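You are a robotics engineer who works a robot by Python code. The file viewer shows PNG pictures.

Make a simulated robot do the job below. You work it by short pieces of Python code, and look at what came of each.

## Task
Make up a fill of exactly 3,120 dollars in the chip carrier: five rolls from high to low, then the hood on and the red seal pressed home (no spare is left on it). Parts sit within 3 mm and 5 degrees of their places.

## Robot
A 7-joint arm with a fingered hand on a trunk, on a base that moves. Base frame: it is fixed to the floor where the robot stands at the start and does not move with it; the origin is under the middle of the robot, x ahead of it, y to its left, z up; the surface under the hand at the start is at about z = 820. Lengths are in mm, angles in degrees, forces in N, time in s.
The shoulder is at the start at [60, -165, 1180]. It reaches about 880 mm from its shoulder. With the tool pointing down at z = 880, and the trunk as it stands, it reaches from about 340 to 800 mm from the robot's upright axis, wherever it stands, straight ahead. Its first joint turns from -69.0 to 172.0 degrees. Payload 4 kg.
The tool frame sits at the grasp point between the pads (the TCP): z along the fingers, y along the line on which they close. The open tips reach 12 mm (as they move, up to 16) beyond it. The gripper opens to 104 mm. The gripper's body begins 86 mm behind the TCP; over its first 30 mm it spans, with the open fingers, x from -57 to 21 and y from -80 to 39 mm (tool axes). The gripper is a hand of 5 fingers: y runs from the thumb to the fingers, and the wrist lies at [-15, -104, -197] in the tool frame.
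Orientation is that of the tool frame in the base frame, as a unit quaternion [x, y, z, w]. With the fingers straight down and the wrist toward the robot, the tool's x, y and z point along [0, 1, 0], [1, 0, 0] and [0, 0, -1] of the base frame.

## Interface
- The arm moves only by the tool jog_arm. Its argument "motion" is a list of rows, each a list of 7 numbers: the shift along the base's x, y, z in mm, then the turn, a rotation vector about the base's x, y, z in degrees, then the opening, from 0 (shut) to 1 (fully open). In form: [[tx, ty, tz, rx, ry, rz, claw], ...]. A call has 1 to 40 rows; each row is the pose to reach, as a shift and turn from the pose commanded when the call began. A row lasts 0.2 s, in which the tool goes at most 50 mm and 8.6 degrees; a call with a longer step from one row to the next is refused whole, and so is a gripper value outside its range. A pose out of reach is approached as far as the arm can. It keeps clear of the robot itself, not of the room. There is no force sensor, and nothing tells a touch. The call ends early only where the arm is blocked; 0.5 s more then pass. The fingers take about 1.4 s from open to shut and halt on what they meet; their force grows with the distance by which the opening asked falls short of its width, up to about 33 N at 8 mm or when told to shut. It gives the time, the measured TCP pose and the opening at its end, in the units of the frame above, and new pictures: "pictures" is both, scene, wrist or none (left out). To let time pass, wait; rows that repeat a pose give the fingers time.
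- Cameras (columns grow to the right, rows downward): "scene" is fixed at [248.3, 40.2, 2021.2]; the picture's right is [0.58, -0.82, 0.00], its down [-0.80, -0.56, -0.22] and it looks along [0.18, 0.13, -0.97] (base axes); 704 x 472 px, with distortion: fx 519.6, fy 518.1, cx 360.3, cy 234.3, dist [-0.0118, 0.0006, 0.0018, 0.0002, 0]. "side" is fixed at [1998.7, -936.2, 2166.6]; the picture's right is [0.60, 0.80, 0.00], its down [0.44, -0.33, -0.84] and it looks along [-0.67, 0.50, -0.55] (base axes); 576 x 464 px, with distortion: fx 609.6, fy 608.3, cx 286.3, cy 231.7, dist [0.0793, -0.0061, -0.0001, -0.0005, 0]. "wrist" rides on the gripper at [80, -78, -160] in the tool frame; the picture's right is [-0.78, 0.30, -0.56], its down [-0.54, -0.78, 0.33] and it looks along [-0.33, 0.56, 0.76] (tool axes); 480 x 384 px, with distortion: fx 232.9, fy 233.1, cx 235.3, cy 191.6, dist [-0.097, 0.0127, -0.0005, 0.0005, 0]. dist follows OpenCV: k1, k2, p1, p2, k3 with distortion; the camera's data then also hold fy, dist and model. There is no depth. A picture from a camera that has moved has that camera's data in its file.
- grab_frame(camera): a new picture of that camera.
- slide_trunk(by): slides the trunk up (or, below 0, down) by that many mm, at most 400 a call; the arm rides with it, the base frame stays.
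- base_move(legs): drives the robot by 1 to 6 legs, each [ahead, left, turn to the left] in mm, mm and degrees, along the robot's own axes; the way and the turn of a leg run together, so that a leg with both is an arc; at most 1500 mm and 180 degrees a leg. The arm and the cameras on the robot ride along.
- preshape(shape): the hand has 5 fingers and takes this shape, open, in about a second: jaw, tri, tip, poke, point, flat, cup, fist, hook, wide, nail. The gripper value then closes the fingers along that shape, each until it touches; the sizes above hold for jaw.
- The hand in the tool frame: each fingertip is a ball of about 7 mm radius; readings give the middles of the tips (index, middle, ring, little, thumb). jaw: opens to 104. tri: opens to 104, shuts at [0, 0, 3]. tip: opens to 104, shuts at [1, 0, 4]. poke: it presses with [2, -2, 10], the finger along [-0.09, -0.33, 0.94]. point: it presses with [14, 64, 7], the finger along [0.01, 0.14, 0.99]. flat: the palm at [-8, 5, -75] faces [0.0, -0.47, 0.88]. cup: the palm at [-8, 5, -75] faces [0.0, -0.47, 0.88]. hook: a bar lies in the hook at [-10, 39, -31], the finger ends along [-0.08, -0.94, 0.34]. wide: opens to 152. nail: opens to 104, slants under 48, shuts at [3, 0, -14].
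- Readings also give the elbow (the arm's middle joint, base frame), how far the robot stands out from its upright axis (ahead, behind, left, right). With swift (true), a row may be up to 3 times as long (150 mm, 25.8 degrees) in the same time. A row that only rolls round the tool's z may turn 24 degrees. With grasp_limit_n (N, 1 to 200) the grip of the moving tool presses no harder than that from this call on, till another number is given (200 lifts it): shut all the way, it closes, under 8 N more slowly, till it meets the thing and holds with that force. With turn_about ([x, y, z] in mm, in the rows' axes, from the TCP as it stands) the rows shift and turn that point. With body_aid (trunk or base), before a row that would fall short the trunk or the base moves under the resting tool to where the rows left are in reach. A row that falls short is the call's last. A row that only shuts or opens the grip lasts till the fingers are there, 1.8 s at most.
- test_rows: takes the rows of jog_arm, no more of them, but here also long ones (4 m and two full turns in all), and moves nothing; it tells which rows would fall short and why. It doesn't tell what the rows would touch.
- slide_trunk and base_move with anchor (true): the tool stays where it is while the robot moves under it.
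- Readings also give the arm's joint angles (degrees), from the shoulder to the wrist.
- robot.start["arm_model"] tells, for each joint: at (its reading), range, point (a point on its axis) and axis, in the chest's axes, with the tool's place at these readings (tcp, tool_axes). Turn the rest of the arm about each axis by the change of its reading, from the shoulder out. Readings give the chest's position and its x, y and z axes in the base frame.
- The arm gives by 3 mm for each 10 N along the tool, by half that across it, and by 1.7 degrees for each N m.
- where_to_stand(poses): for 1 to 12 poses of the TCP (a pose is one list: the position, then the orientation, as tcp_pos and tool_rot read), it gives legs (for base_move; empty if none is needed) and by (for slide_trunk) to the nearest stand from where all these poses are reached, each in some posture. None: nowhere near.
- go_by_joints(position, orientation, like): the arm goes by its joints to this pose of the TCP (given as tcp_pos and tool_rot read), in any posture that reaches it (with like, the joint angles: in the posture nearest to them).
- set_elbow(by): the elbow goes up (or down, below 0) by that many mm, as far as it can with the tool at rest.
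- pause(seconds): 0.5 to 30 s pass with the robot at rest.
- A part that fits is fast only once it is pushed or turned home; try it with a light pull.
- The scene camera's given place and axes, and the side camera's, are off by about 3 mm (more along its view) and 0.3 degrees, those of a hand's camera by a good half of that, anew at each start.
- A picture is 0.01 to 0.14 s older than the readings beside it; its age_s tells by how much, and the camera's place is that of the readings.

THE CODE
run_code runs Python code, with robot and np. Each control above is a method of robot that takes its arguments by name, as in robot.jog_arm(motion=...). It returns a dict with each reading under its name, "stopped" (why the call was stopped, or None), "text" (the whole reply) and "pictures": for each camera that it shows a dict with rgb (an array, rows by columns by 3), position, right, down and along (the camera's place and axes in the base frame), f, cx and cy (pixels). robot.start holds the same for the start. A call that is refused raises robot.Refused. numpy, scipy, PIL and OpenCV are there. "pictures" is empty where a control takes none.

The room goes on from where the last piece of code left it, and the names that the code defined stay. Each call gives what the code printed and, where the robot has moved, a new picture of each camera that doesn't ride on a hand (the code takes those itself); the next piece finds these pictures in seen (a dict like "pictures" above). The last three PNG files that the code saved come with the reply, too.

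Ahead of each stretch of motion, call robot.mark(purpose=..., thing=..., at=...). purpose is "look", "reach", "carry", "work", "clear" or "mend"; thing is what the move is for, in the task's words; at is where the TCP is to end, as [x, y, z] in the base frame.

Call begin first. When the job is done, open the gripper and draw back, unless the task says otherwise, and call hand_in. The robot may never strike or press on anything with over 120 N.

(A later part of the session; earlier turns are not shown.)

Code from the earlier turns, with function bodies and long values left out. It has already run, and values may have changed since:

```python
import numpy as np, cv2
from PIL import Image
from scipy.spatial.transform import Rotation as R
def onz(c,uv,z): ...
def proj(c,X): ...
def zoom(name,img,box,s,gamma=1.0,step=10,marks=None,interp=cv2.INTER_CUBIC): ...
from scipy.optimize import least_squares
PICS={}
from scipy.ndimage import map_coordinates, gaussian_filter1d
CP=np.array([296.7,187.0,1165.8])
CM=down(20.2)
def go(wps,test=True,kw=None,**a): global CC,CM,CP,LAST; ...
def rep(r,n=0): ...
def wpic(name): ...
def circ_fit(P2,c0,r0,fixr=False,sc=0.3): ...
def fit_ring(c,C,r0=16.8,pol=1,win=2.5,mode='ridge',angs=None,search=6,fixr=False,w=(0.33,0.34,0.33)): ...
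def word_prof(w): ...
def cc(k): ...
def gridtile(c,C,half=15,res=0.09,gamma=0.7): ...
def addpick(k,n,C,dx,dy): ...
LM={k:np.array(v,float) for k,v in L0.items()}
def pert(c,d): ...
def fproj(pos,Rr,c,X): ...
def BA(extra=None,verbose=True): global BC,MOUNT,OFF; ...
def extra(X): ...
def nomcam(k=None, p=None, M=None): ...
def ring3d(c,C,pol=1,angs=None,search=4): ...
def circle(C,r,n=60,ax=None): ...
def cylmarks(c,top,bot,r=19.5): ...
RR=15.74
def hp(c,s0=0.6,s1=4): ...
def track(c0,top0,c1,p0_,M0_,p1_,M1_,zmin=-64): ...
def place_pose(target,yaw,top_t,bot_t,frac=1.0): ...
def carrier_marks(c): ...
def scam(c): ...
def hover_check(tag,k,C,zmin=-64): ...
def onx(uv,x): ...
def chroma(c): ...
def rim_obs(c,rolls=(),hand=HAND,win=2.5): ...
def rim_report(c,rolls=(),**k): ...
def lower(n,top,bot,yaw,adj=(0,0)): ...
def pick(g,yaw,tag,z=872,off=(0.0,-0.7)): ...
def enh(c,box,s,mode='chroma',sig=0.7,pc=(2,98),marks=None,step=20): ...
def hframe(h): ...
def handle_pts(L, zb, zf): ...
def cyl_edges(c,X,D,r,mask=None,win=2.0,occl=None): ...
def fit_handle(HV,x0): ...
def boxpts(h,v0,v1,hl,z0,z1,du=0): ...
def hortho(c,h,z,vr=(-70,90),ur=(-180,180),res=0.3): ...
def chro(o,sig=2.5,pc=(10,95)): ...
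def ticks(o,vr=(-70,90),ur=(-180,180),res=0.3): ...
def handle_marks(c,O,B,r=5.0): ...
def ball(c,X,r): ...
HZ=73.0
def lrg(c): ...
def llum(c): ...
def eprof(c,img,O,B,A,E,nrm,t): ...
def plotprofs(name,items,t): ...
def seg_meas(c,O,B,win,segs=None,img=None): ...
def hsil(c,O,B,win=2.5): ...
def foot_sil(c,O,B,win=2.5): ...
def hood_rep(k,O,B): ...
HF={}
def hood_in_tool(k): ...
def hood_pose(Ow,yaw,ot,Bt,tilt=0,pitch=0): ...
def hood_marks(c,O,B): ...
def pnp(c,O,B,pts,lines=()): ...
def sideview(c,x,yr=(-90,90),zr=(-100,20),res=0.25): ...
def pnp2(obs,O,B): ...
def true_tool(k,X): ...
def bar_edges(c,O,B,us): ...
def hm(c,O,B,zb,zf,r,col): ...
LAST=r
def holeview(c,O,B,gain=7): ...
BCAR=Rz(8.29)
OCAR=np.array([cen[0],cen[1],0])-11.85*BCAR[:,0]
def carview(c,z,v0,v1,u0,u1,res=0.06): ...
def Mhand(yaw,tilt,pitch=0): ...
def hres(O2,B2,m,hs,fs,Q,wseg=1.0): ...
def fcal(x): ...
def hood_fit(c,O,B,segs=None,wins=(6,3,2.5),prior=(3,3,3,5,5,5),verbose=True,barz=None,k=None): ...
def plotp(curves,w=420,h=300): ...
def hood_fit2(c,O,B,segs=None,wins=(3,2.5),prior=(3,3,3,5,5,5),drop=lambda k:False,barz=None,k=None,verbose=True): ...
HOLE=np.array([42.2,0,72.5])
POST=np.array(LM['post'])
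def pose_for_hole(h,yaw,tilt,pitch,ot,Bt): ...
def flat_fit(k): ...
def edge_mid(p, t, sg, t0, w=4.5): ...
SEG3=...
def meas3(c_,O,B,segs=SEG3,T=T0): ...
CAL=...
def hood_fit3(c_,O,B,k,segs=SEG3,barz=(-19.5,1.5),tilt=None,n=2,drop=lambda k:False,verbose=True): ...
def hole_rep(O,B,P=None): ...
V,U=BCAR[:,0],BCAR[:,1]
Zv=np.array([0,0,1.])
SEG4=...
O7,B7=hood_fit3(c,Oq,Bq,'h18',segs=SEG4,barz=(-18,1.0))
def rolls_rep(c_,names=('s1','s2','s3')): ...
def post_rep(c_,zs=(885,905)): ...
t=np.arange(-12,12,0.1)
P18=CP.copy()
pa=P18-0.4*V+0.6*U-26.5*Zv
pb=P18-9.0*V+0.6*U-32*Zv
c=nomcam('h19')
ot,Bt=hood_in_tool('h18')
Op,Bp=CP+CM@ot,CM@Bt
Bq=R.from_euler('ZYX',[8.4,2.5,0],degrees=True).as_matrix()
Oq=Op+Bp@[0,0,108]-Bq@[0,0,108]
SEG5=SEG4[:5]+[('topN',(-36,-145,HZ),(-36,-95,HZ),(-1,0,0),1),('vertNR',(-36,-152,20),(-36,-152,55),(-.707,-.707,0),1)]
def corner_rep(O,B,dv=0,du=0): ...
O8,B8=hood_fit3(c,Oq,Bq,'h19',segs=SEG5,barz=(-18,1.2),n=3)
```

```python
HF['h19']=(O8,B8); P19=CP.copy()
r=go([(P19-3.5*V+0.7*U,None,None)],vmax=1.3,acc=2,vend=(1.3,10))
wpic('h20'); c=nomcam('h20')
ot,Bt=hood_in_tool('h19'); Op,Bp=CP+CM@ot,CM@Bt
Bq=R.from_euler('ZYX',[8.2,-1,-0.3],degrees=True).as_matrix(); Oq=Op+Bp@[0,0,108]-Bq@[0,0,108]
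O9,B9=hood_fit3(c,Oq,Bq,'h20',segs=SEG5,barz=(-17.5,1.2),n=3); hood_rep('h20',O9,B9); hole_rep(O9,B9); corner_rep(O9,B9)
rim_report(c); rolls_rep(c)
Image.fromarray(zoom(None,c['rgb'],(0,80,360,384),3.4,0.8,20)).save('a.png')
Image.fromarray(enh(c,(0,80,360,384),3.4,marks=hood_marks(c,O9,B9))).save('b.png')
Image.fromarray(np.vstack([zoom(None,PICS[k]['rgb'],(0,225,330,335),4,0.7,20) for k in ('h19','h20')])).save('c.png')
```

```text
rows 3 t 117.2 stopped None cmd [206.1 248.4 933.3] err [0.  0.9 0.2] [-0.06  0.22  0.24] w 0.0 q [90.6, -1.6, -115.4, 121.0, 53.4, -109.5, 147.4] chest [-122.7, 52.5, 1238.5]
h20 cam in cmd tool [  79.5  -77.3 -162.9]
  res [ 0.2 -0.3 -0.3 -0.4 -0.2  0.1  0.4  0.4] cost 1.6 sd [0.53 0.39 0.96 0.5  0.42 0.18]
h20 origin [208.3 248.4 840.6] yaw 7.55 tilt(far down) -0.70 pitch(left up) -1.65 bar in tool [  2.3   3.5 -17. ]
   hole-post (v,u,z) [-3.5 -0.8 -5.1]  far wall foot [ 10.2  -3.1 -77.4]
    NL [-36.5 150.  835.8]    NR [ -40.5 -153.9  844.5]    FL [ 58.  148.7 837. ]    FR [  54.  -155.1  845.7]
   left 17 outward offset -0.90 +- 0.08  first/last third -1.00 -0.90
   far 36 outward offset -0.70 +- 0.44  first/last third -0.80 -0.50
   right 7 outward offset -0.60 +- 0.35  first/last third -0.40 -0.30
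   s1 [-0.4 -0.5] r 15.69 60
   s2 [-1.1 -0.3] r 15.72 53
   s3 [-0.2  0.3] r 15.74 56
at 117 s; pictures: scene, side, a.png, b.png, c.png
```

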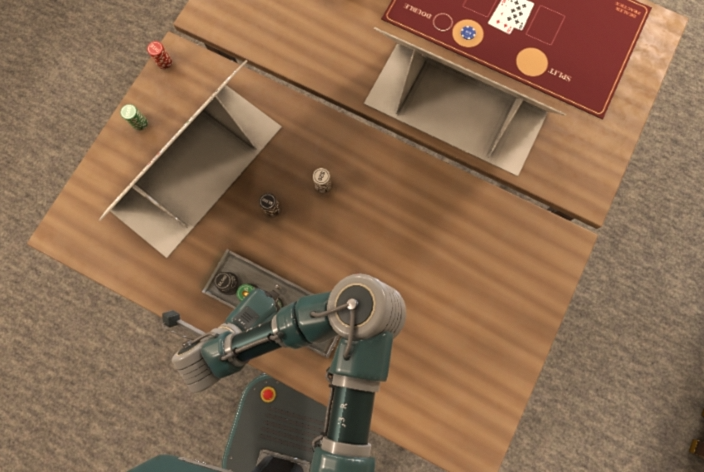

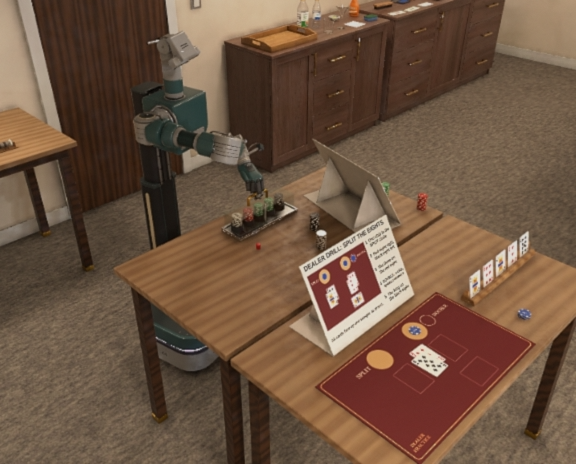

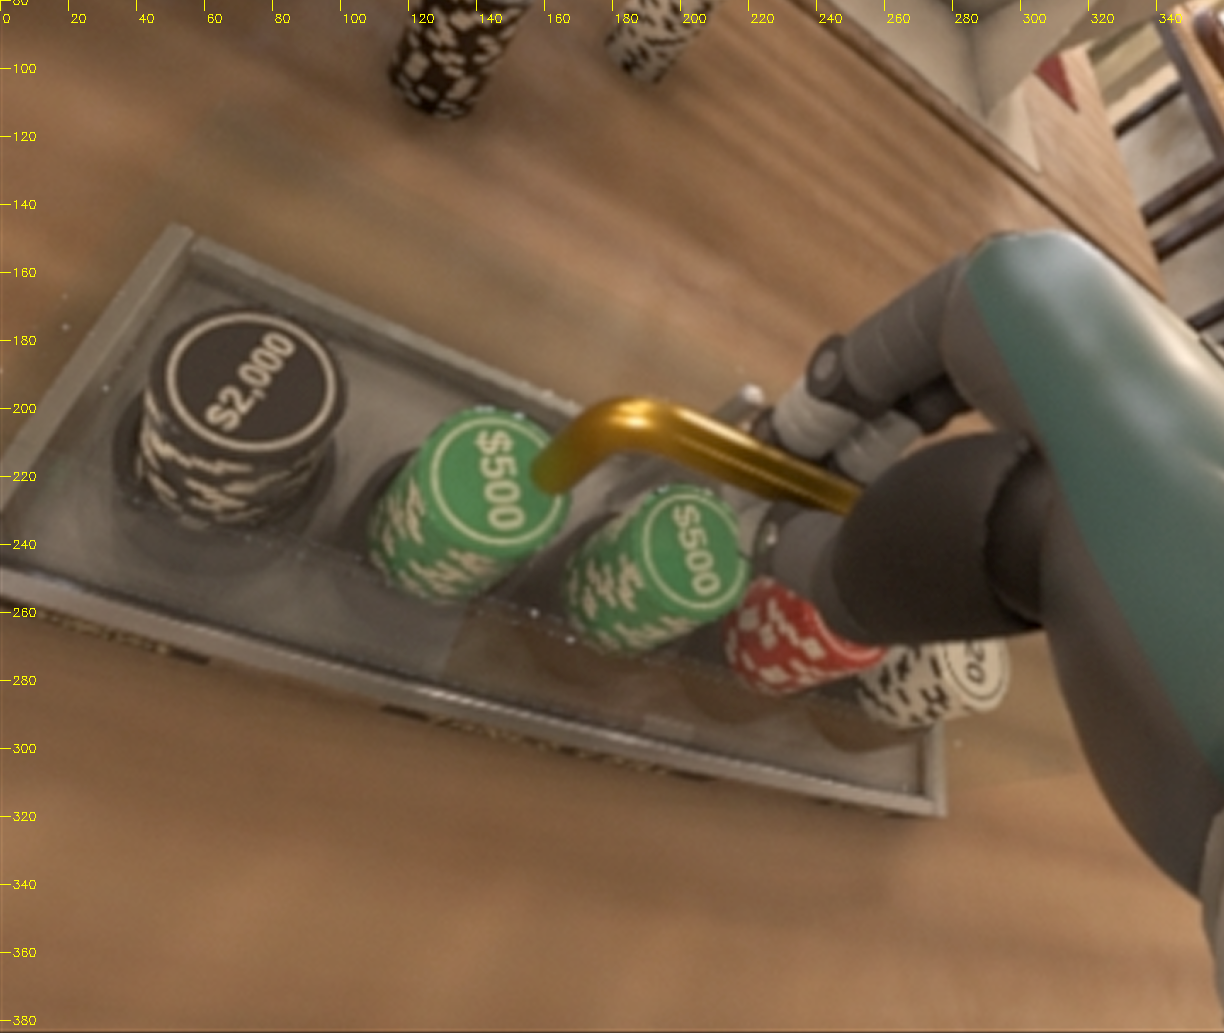

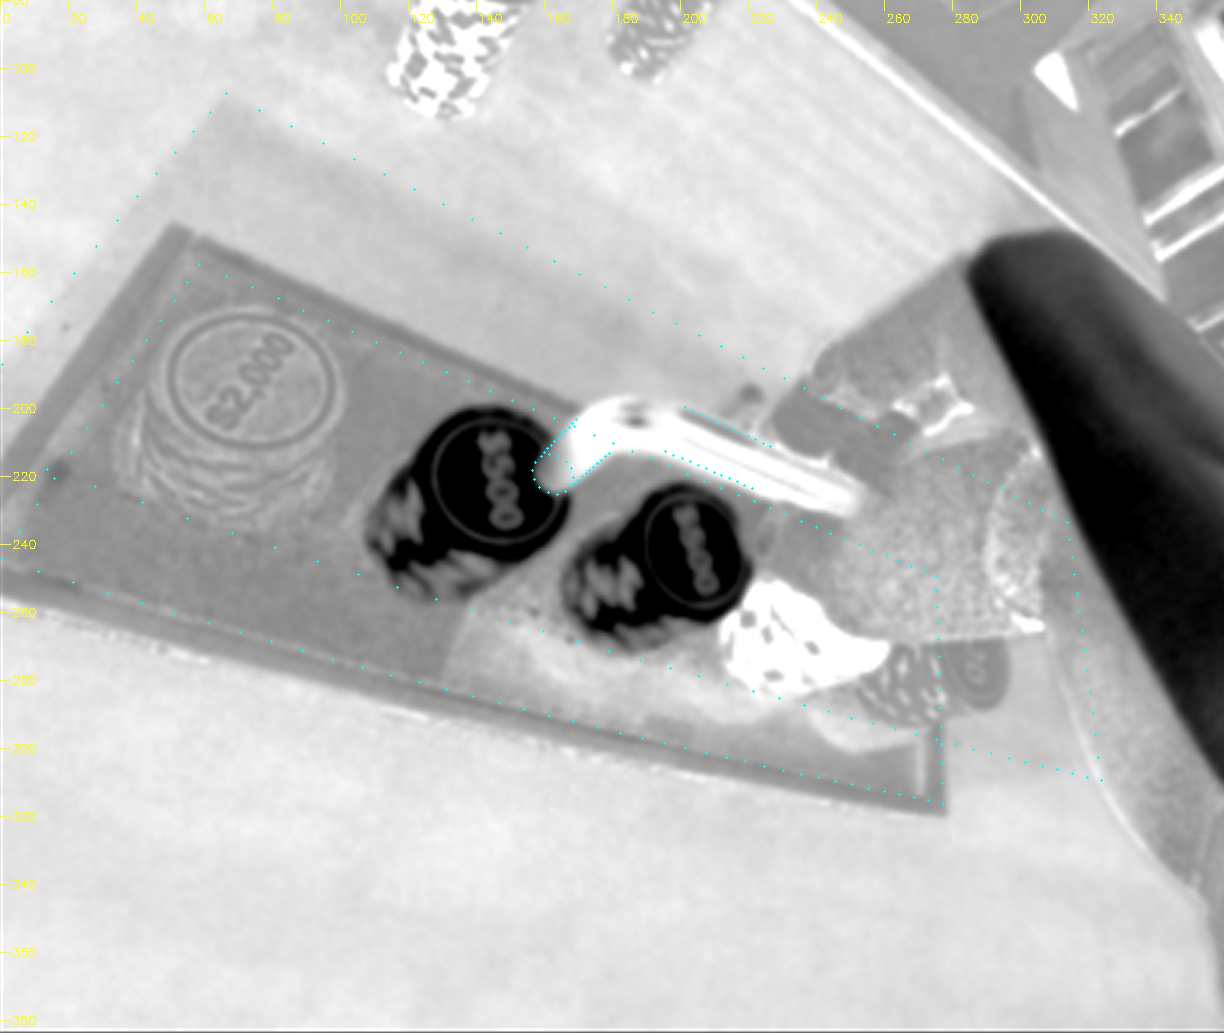

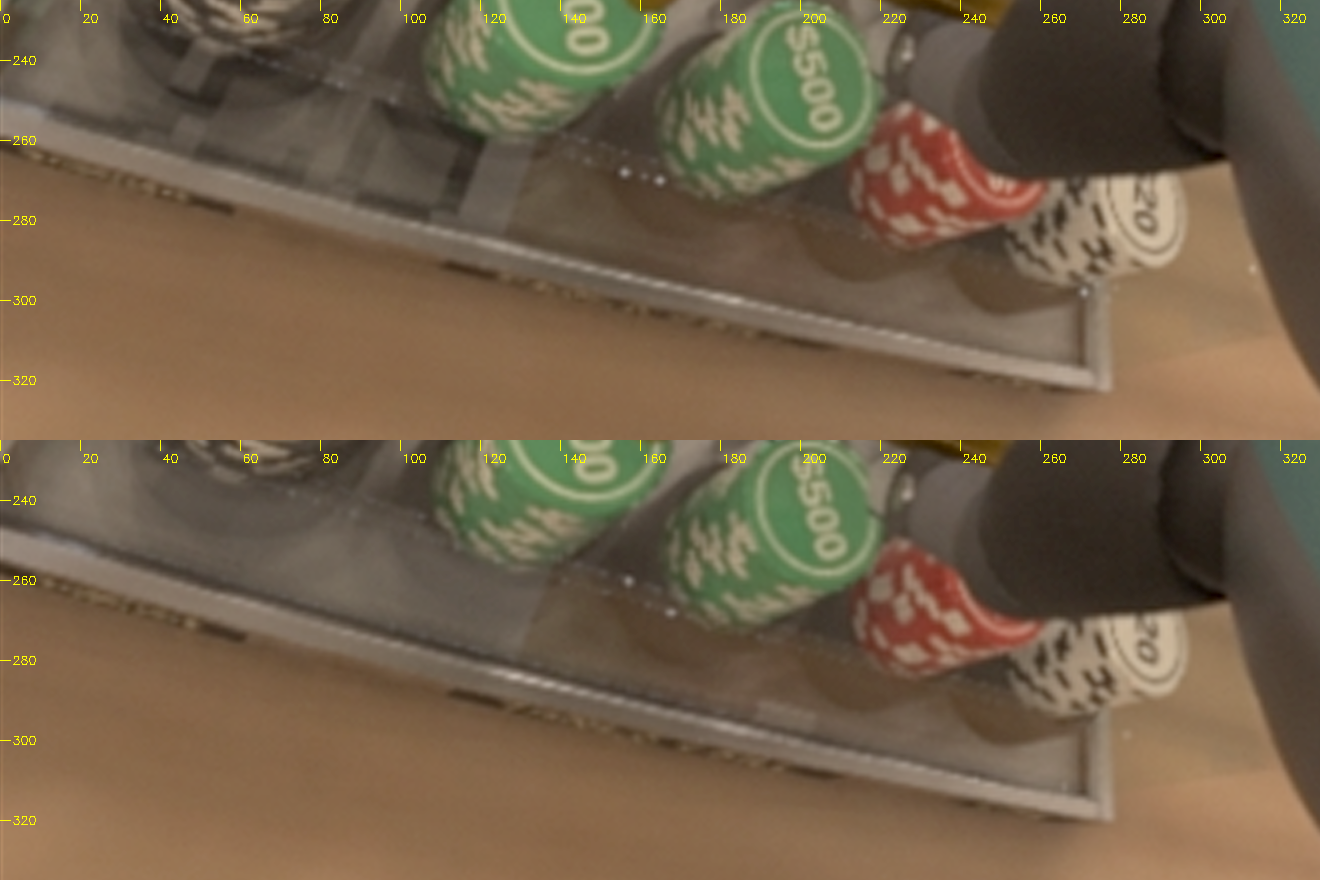

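```python
def strip(k,z=839.2,v0=-22,v1=-52,u0=165,u1=-170,res=0.25,vs=3,gain=3.0,chroma_=False):
    c_=nomcam(k); us=np.arange(u0,u1,-res); vv=np.arange(v0,v1,-res/vs); UU,VV=np.meshgrid(us,vv)
    X=OCAR+VV[...,None]*V+UU[...,None]*U; X[...,2]=z; p=proj(c_,X.reshape(-1,3)).reshape(*UU.shape,2).astype(np.float32)
    o=cv2.remap(np.asarray(c_['rgb']),p[...,0],p[...,1],cv2.INTER_CUBIC).astype(float); o=cv2.GaussianBlur(o,(0,0),sigmaX=12,sigmaY=0.5)
    if chroma_: o=np.dstack([np.log(o[...,0]+1)-np.log(o[...,1]+1)]*3)*400
    o=np.ascontiguousarray(np.clip((o-np.median(o))*gain+128,0,255).astype(np.uint8))
    for v in range(int(np.ceil(min(v0,v1)/2)*2),int(max(v0,v1)),2):
        y=int((v0-v)/(res/vs)); cv2.line(o,(0,y),(12,y),(255,255,0),1); cv2.line(o,(o.shape[1]-12,y),(o.shape[1],y),(255,255,0),1); cv2.putText(o,str(v),(14,y+4),0,0.4,(255,255,0),1)
    for u in range(-150,151,50): cv2.putText(o,str(u),(int((u0-u)/res),14),0,0.45,(255,255,0),1)
    return o
Image.fromarray(np.vstack([strip(k) for k in ('h18','h19','h20')])).save('a.png')
Image.fromarray(np.hstack([zoom(None,PICS[k]['rgb'],(235,280,325,330),7,0.7,10) for k in ('h19','h20')])).save('b.png')
Image.fromarray(np.hstack([zoom(None,PICS[k]['rgb'],(0,130,110,270),6,0.7,10) for k in ('h19','h20')])).save('c.png')
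```

```text
at 117 s; pictures: a.png, b.png, c.png
```

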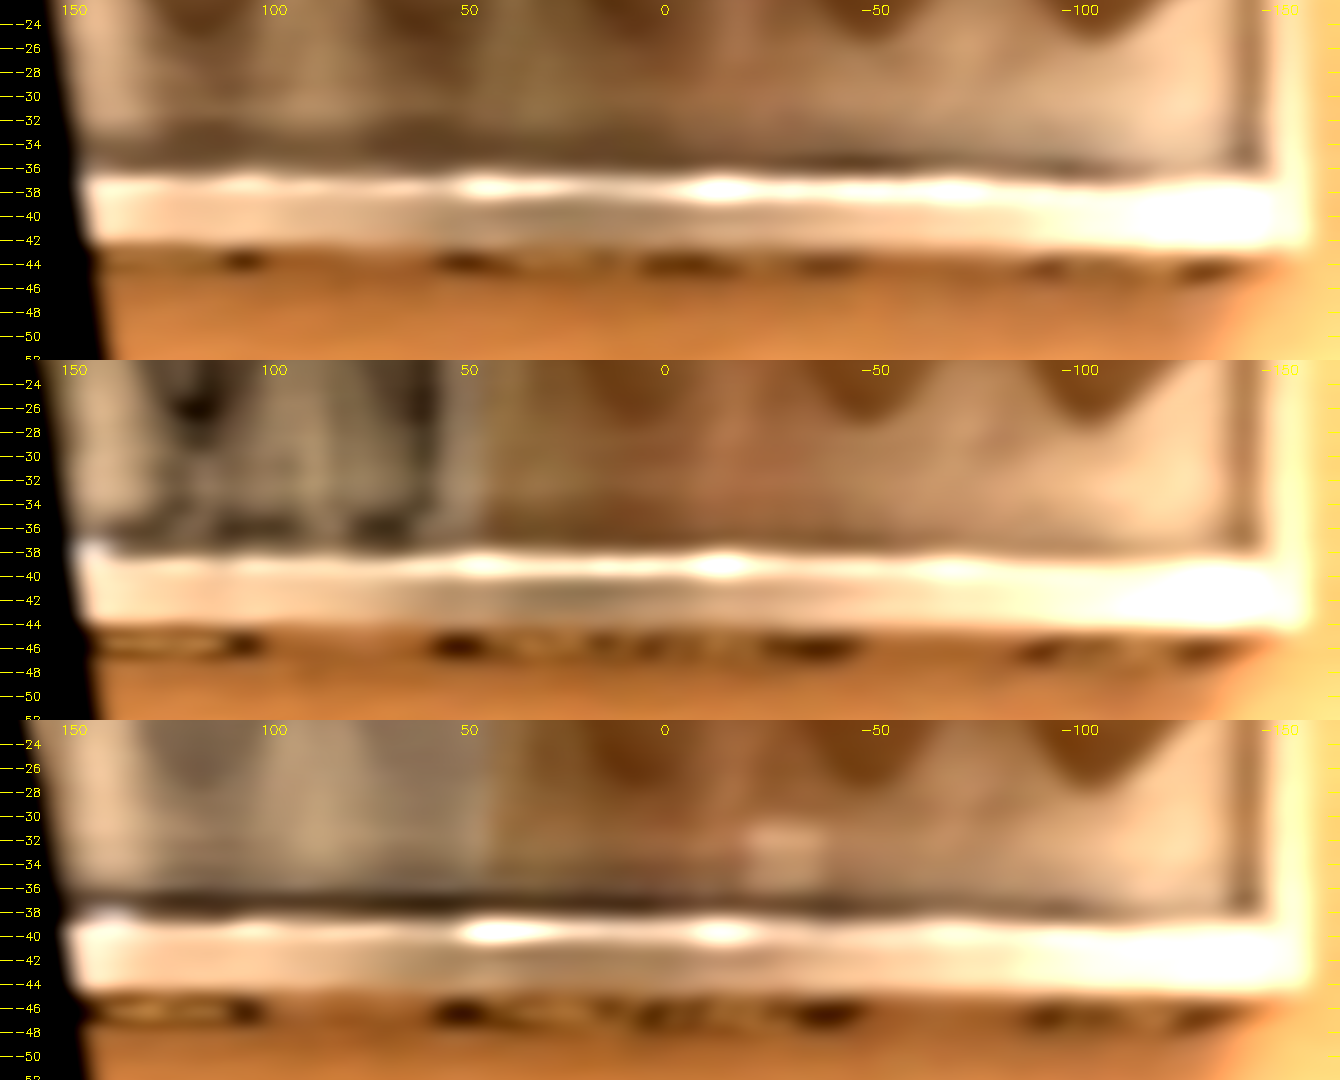

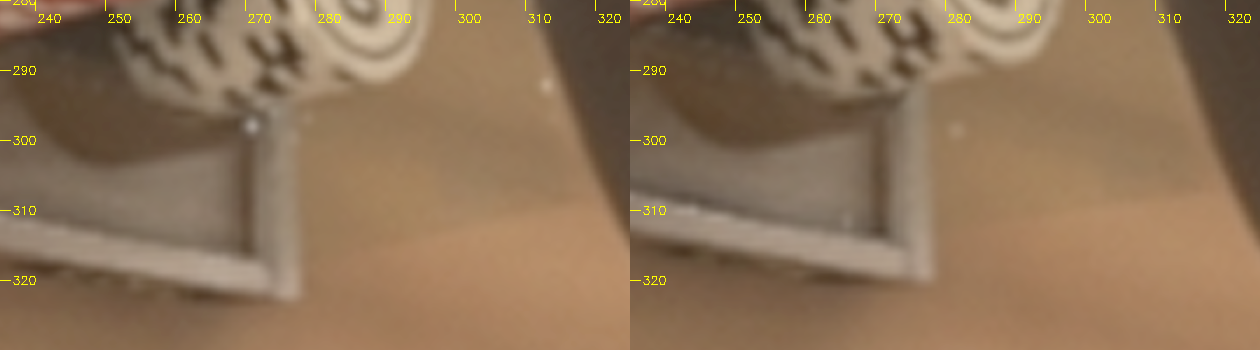

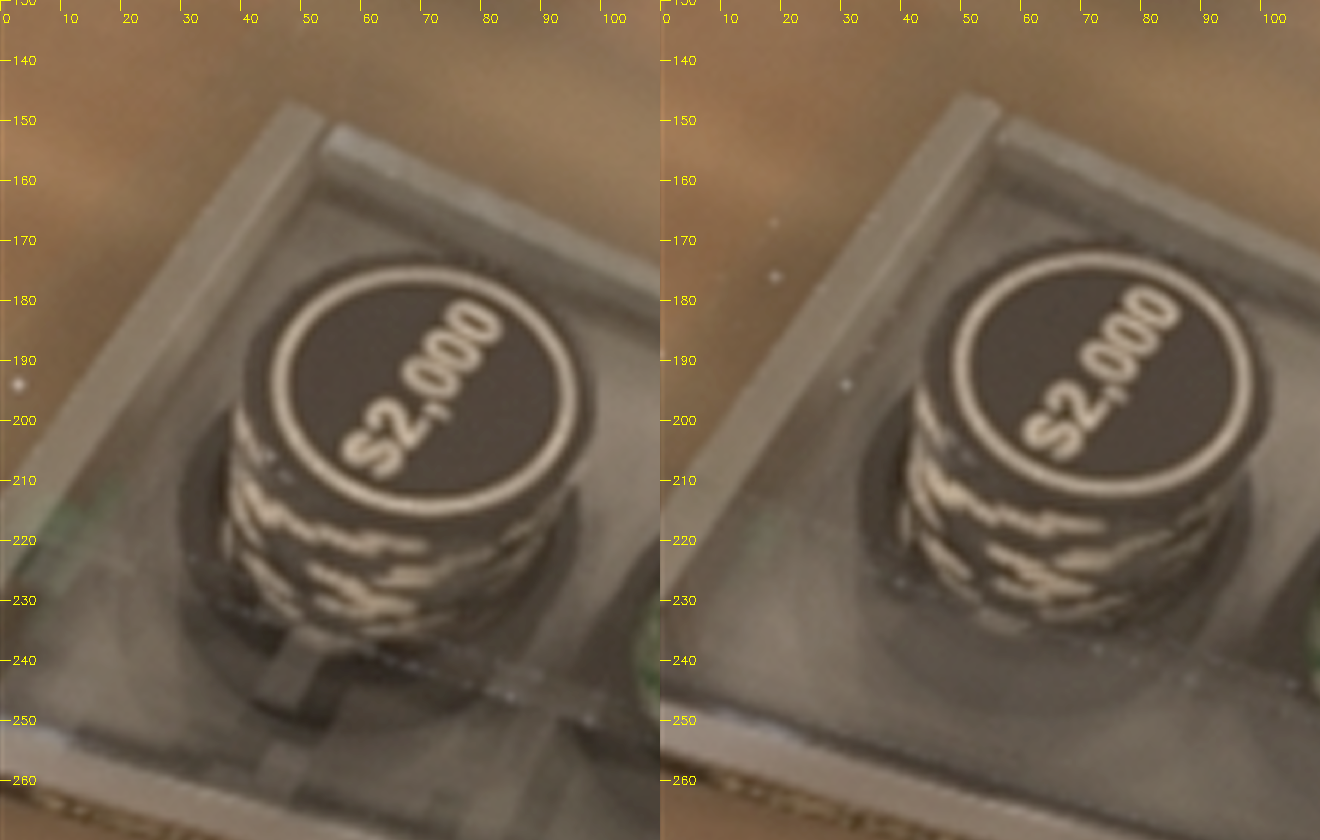

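```python
HF['h20']=(O9,B9); P20=CP.copy()
M2=R.from_rotvec(np.radians(0.3*Zv+0.8*V)).as_matrix()@CM
bar=O9+B9@[0,0,108.5]; dR=M2@CM.T
pe=bar+dR@(CP-bar)+0.4*U+0.6*V-12.5*Zv
r=go([(pe,M2,None)],vmax=2.2,wmax=0.4,acc=2,vend=(2.2,20))
wpic('h21'); c=nomcam('h21')
Oq=np.r_[OCAR[:2],831.]; Bq=BCAR.copy()
O10,B10=hood_fit3(c,Oq,Bq,'h21',segs=SEG5,barz=(-20,4),n=3); hood_rep('h21',O10,B10); hole_rep(O10,B10); corner_rep(O10,B10)
rim_report(c); rolls_rep(c)
Image.fromarray(zoom(None,c['rgb'],(0,80,360,384),3.4,0.8,20)).save('a.png')
Image.fromarray(enh(c,(0,80,360,384),3.4,marks=hood_marks(c,Oq,Bq))).save('b.png')
Image.fromarray(np.vstack([strip(k) for k in ('h20','h21')])).save('c.png')
```

```text
rows 6 t 118.7 stopped None cmd [206.6 249.1 920.8] err [-0.   0.8  2.7] [ 0.21  0.17 -0.04] w 0.0 q [89.3, -1.6, -116.8, 120.3, 51.4, -108.7, 148.0] chest [-122.8, 51.0, 1239.7]
h21 cam in cmd tool [  79.8  -77.3 -163. ]
  res [ 2.2 -0.5 -0.7  0.2  0.1 -4.8  0.1  0.1] cost 10.1 sd [0.86 0.62 1.25 0.77 0.63 0.27]
h21 origin [203.2 250.3 832.3] yaw 8.43 tilt(far down) 5.18 pitch(left up) 0.76 bar in tool [  0.9  10.2 -19.5]
   hole-post (v,u,z) [ -1.   -0.6 -18. ]  far wall foot [  5.2   0.3 -91.4]
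    NL [-43.3 152.1 837.5]    NR [ -42.9 -151.9  833.5]    FL [ 50.8 152.3 829. ]    FR [  51.2 -151.7  825. ]
   left 18 outward offset -0.90 +- 0.15  first/last third -1.00 -0.75
   far 38 outward offset -1.90 +- 0.62  first/last third -2.20 -1.40
   right 6 outward offset -2.15 +- 0.17  first/last third -2.30 -2.00
   s1 [-1.3 -0.4] r 15.62 60
   s2 [-1.7  0. ] r 15.63 51
   s3 [-0.4  1.2] r 15.67 41
at 119 s; pictures: scene, side, a.png, b.png, c.png
```

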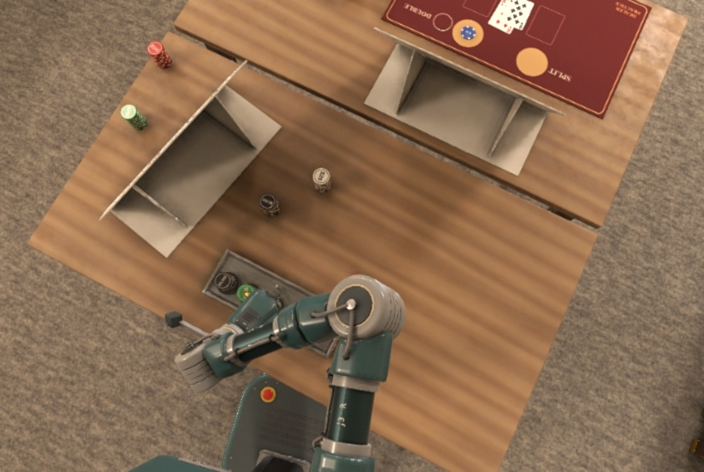

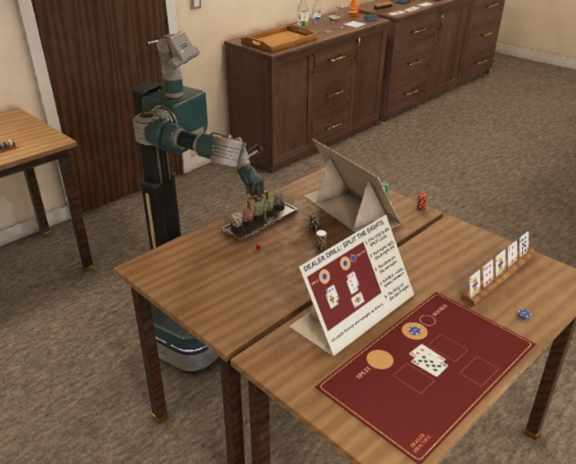

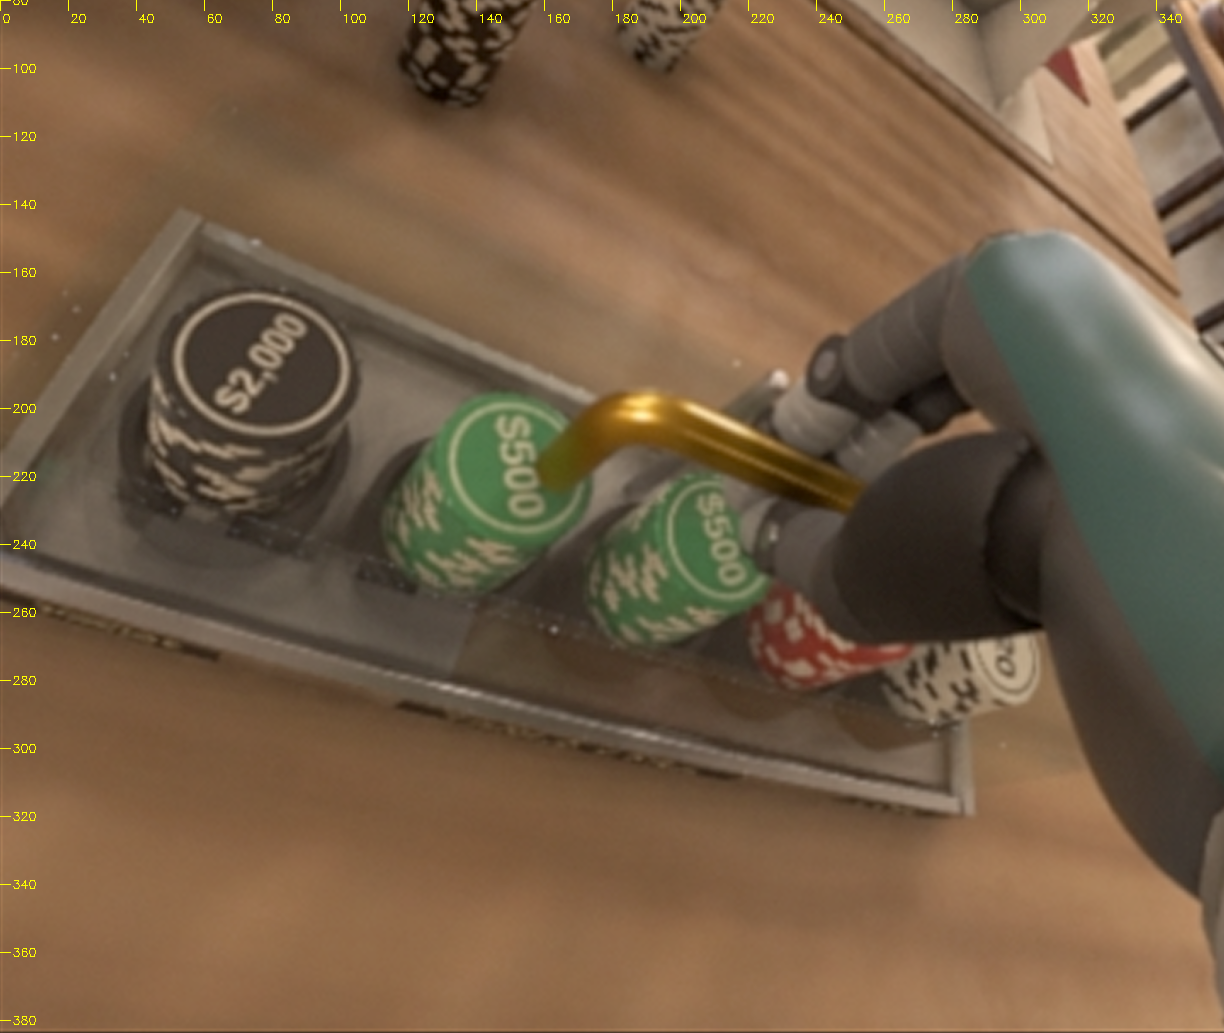

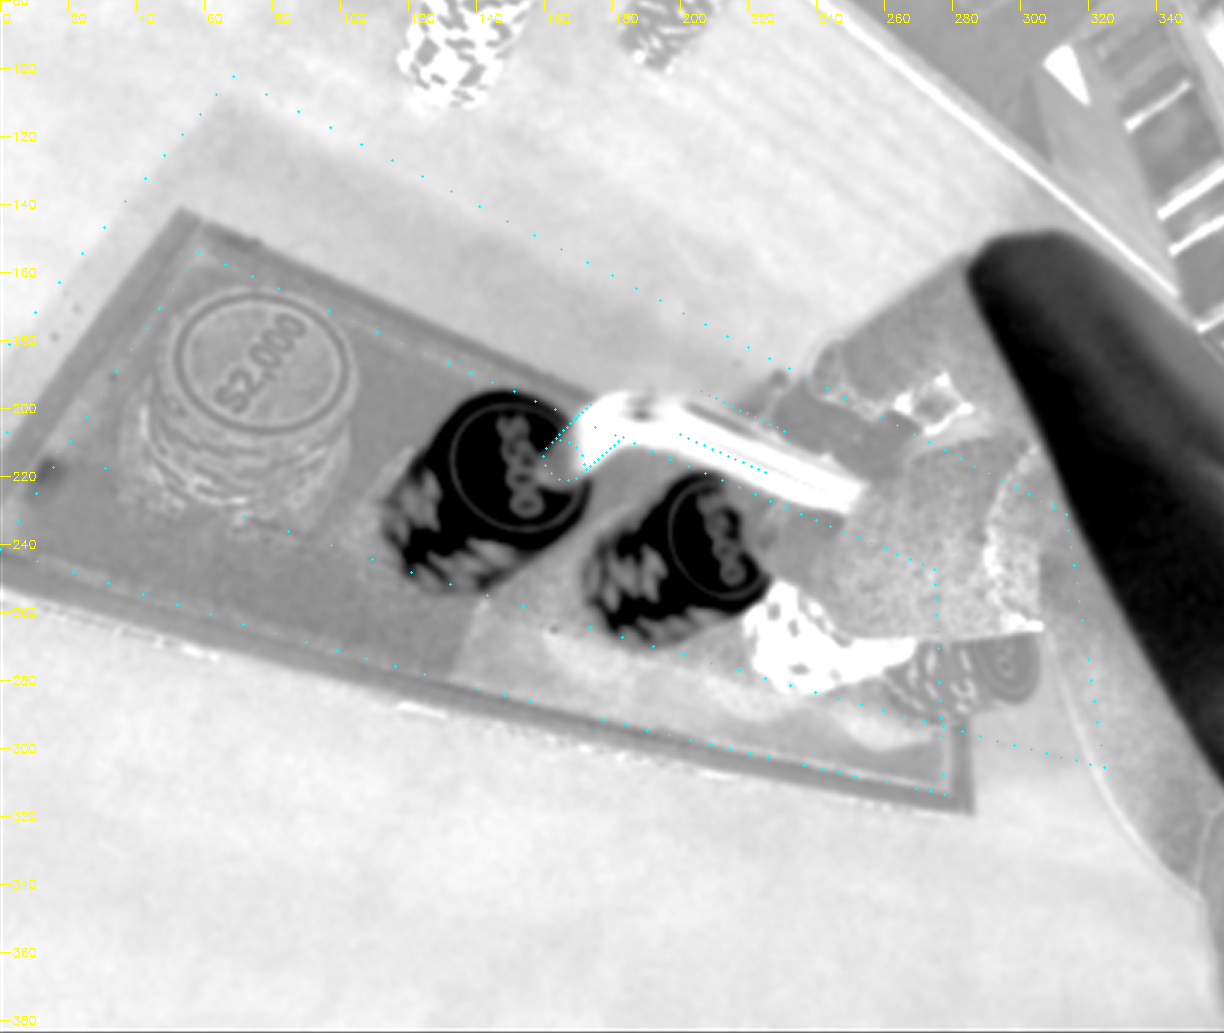

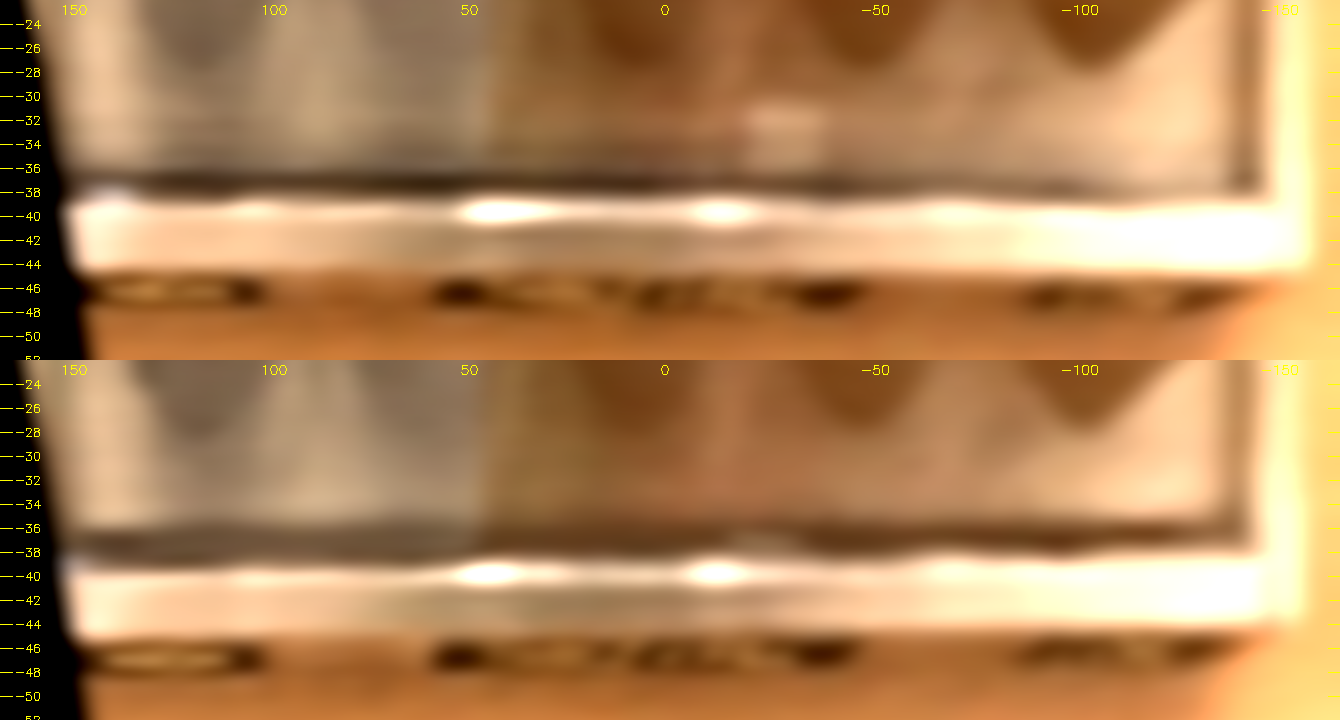

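```python
def cam_from_carrier(k,names=('s1','s2','s3'),ref={'s1':(0.1,-0.2),'s2':(-0.7,-0.1),'s3':(0.2,0.6),'s4':(0.4,0.1)},rolls=()):
    c0=nomcam(k); obs=[(X+nr*o_,X,nr,proj(c0,X+nr*o_)[0]) for i,X,nr,o_ in rim_obs(c0,rolls)]
    rg=[]
    for n in names:
        C0=np.r_[np.array(LM[n])[:2],897.]; C,rr,nok,Pn=fit_ring(c0,C0,RR,1,search=4); e=np.abs(np.linalg.norm(Pn[:,:2]-C[:2],axis=1)-rr)<0.5
        rg.append((C0+ref[n][0]*V+ref[n][1]*U,proj(c0,Pn[e][::3])))
    def cam(x):
        d=dict(c0); Q=R.from_rotvec(np.radians(x[3:])).as_matrix(); d['position']=c0['position']+x[:3]
        for a in('right','down','along'): d[a]=Q@c0[a]
        return d
    def f(x):
        d=cam(x); r=[(onz(d,uv,X[2])-X)@nr/0.5 for _,X,nr,uv in obs]
        for C,uv in rg: r+= [(np.linalg.norm((onz(d,q,897.)-C)[:2])-RR)/0.5 for q in uv]
        return np.r_[r,x[:3]/2.5,x[3:]/0.3]
    s_=least_squares(f,np.zeros(6),loss='cauchy'); print(k,'cam corr',s_.x.round(2),'med',np.median(np.abs(s_.fun)).round(2)); return cam(s_.x)
cc=cam_from_carrier('h21')
Oq=np.r_[OCAR[:2],831.]
SEG6=SEG5+[('topN',(-36,-10,HZ),(-36,35,HZ),(-1,0,0),1)]
o=meas3(cc,Oq,BCAR,SEG5,{a:b[0] for a,b in CAL.items()}); print([ (s_[0],float(round(m_-CAL[s_[0]][0],1))) for s_,m_ in zip(SEG5,o[:,0])])
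Image.fromarray(zoom(None,cc['rgb'],(140,160,260,260),10,0.7,10,marks=hood_marks(cc,Oq-1.4*Zv*0,BCAR)+[(proj(cc,circle(POST-[0,0,2],3.5,16)),(255,0,0)),(proj(cc,Oq+circle(HOLE,5,20)@BCAR.T),(0,255,255))])).save('a.png')
Image.fromarray(enh(cc,(0,80,360,384),3.4,mode='lum',marks=hood_marks(cc,Oq,BCAR))).save('b.png')
Image.fromarray(plotp([(t,eprof(cc,lrg(cc),Oq,BCAR,np.array(A,float),E,nr,t),n+str(A)) for n,A,E,nr,sg in SEG5],h=220)).save('c.png')
```

```text
h21 cam corr [-0.47  0.73  1.92  0.02 -0.16 -0.29] med 0.26
[('topL', 0.4), ('topL', 0.2), ('topF1', -1.6), ('topF1', -1.3), ('topF2', -2.2), ('topN', 2.5), ('vertNR', 4.5)]
at 119 s; pictures: a.png, b.png, c.png
```

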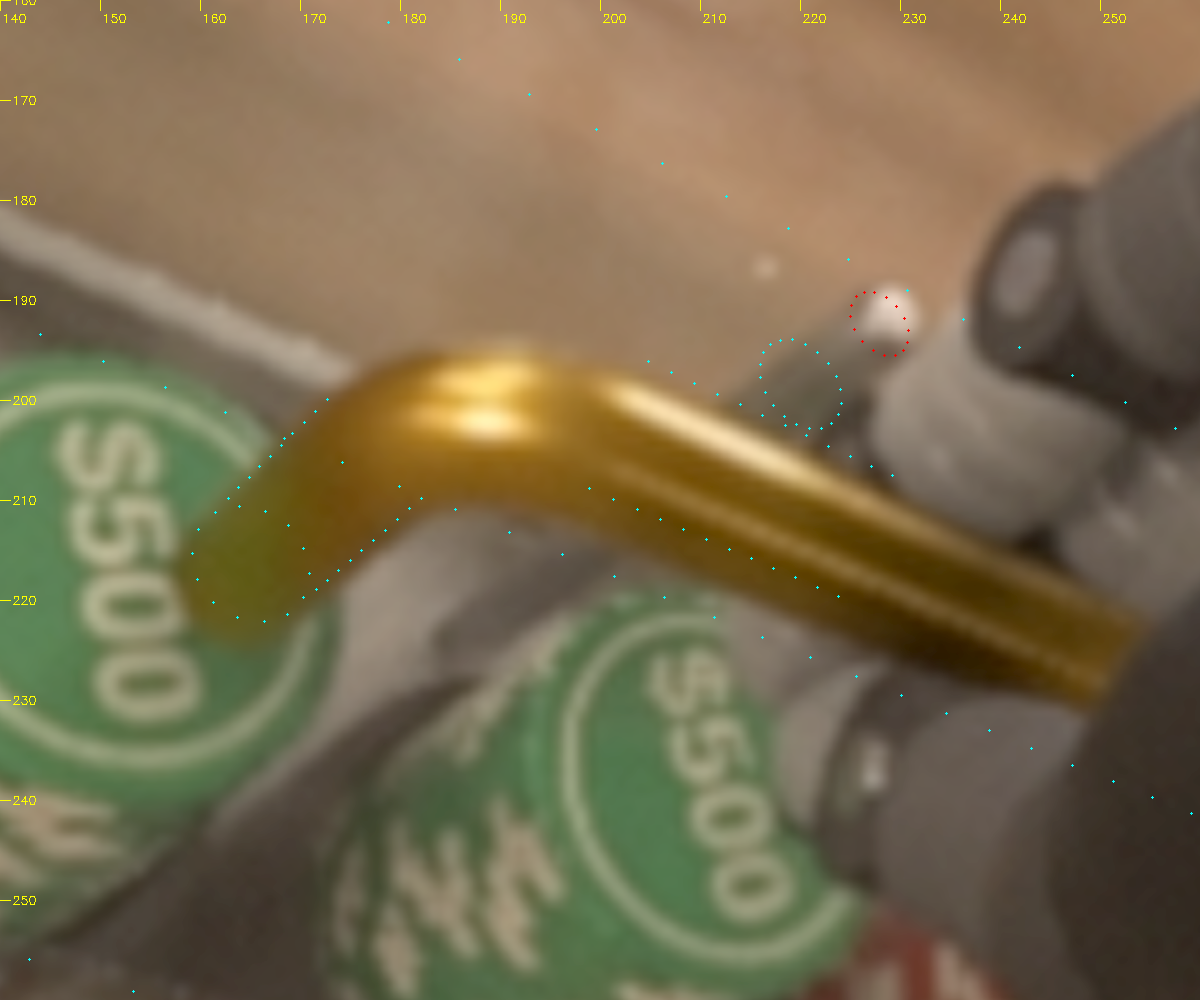

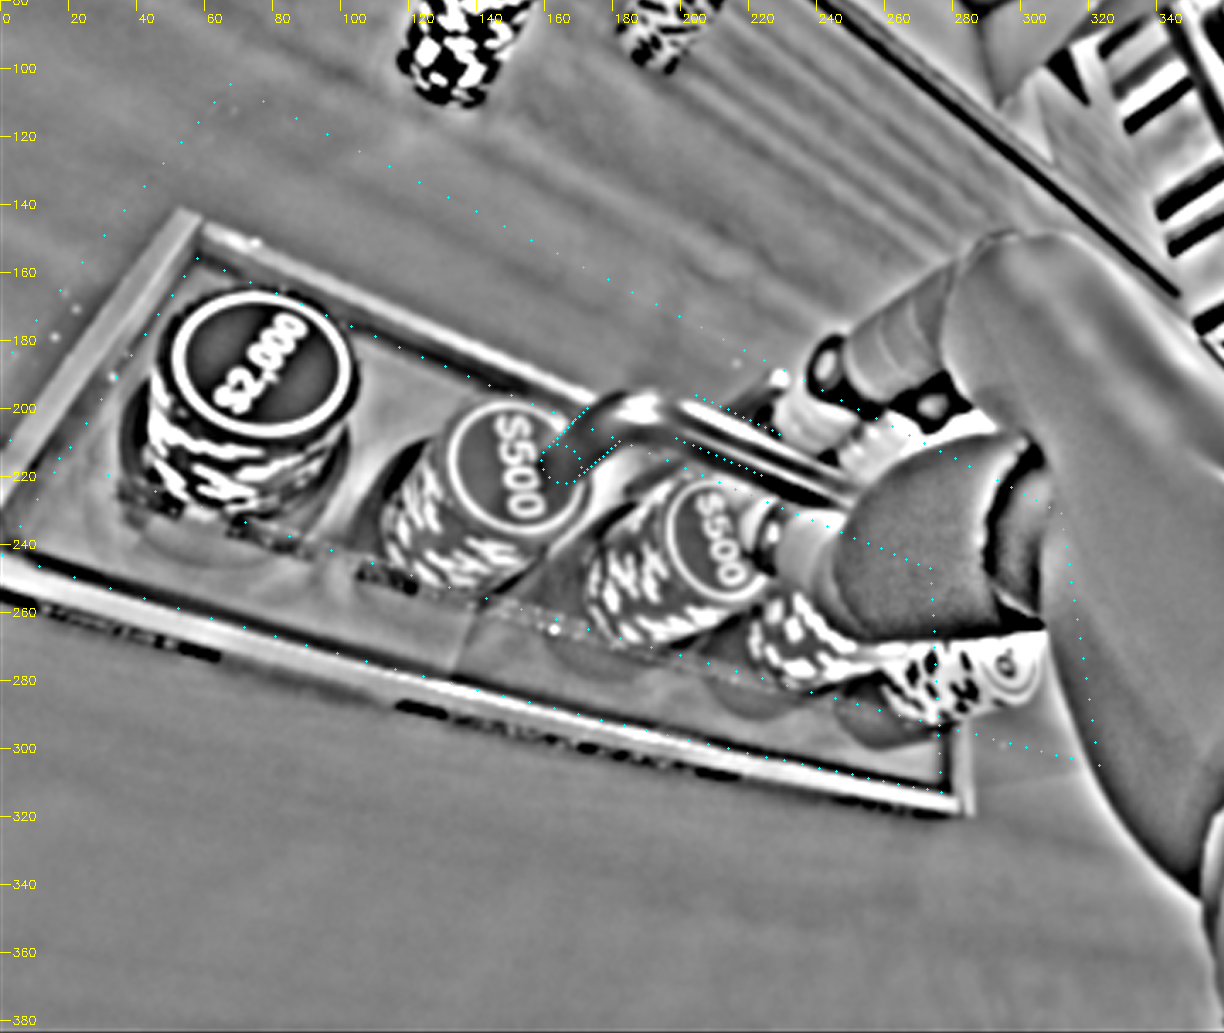

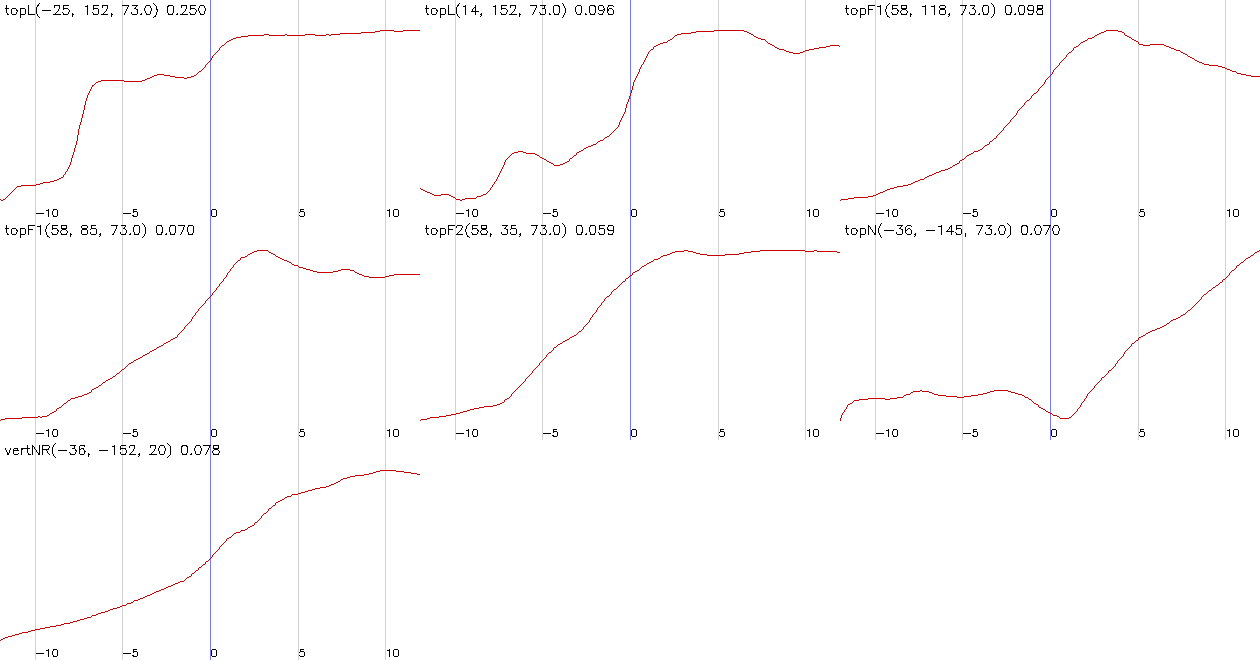

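```python
pe=CP+2.5*V
robot.mark(purpose='clear',thing='hood',at=[float(x) for x in pe+[0,0,60]])
r=go([(pe,None,0.3)],vmax=0.7,acc=2,vend=(0.7,20))
wpic('h22'); cc=cam_from_carrier('h22')
o=meas3(cc,Oq,BCAR,SEG5,{a:b[0] for a,b in CAL.items()}); print([ (s_[0],float(round(m_-CAL[s_[0]][0],1))) for s_,m_ in zip(SEG5,o[:,0])])
print(LAST['fingertips'])
Image.fromarray(zoom(None,cc['rgb'],(0,80,360,384),3.4,0.8,20)).save('a.png')
Image.fromarray(zoom(None,cc['rgb'],(140,160,260,260),10,0.7,10,marks=hood_marks(cc,Oq,BCAR)+[(proj(cc,circle(POST-[0,0,2],3.5,16)),(255,0,0)),(proj(cc,Oq+circle(HOLE,5,20)@BCAR.T),(0,255,255))])).save('b.png')
Image.fromarray(np.vstack([strip(k) for k in ('h21','h22')])).save('c.png')
```

```text
rows 4 t 121.3 stopped None cmd [209.1 249.5 920.8] err [-2.6 -0.4  1.1] [0.04 0.17 0.02] w 30.2 q [89.3, -1.5, -117.0, 120.1, 51.2, -108.4, 147.9] chest [-123.2, 51.0, 1239.6]
h22 cam in cmd tool [  79.7  -79.6 -160.9]
h22 cam corr [-2.27  0.54  0.35 -0.07 -0.24 -0.25] med 0.3
[('topL', 0.3), ('topL', 0.3), ('topF1', -1.7), ('topF1', -1.4), ('topF2', -1.8), ('topN', 2.5), ('vertNR', 2.9)]
[[9.5, 22.8, 4.3], [-9.0, 21.5, 3.6], [-25.0, -7.0, -55.2], [-36.4, -7.9, -62.0], [0.2, -23.8, 3.8]]
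at 121 s; pictures: scene, side, a.png, b.png, c.png
```

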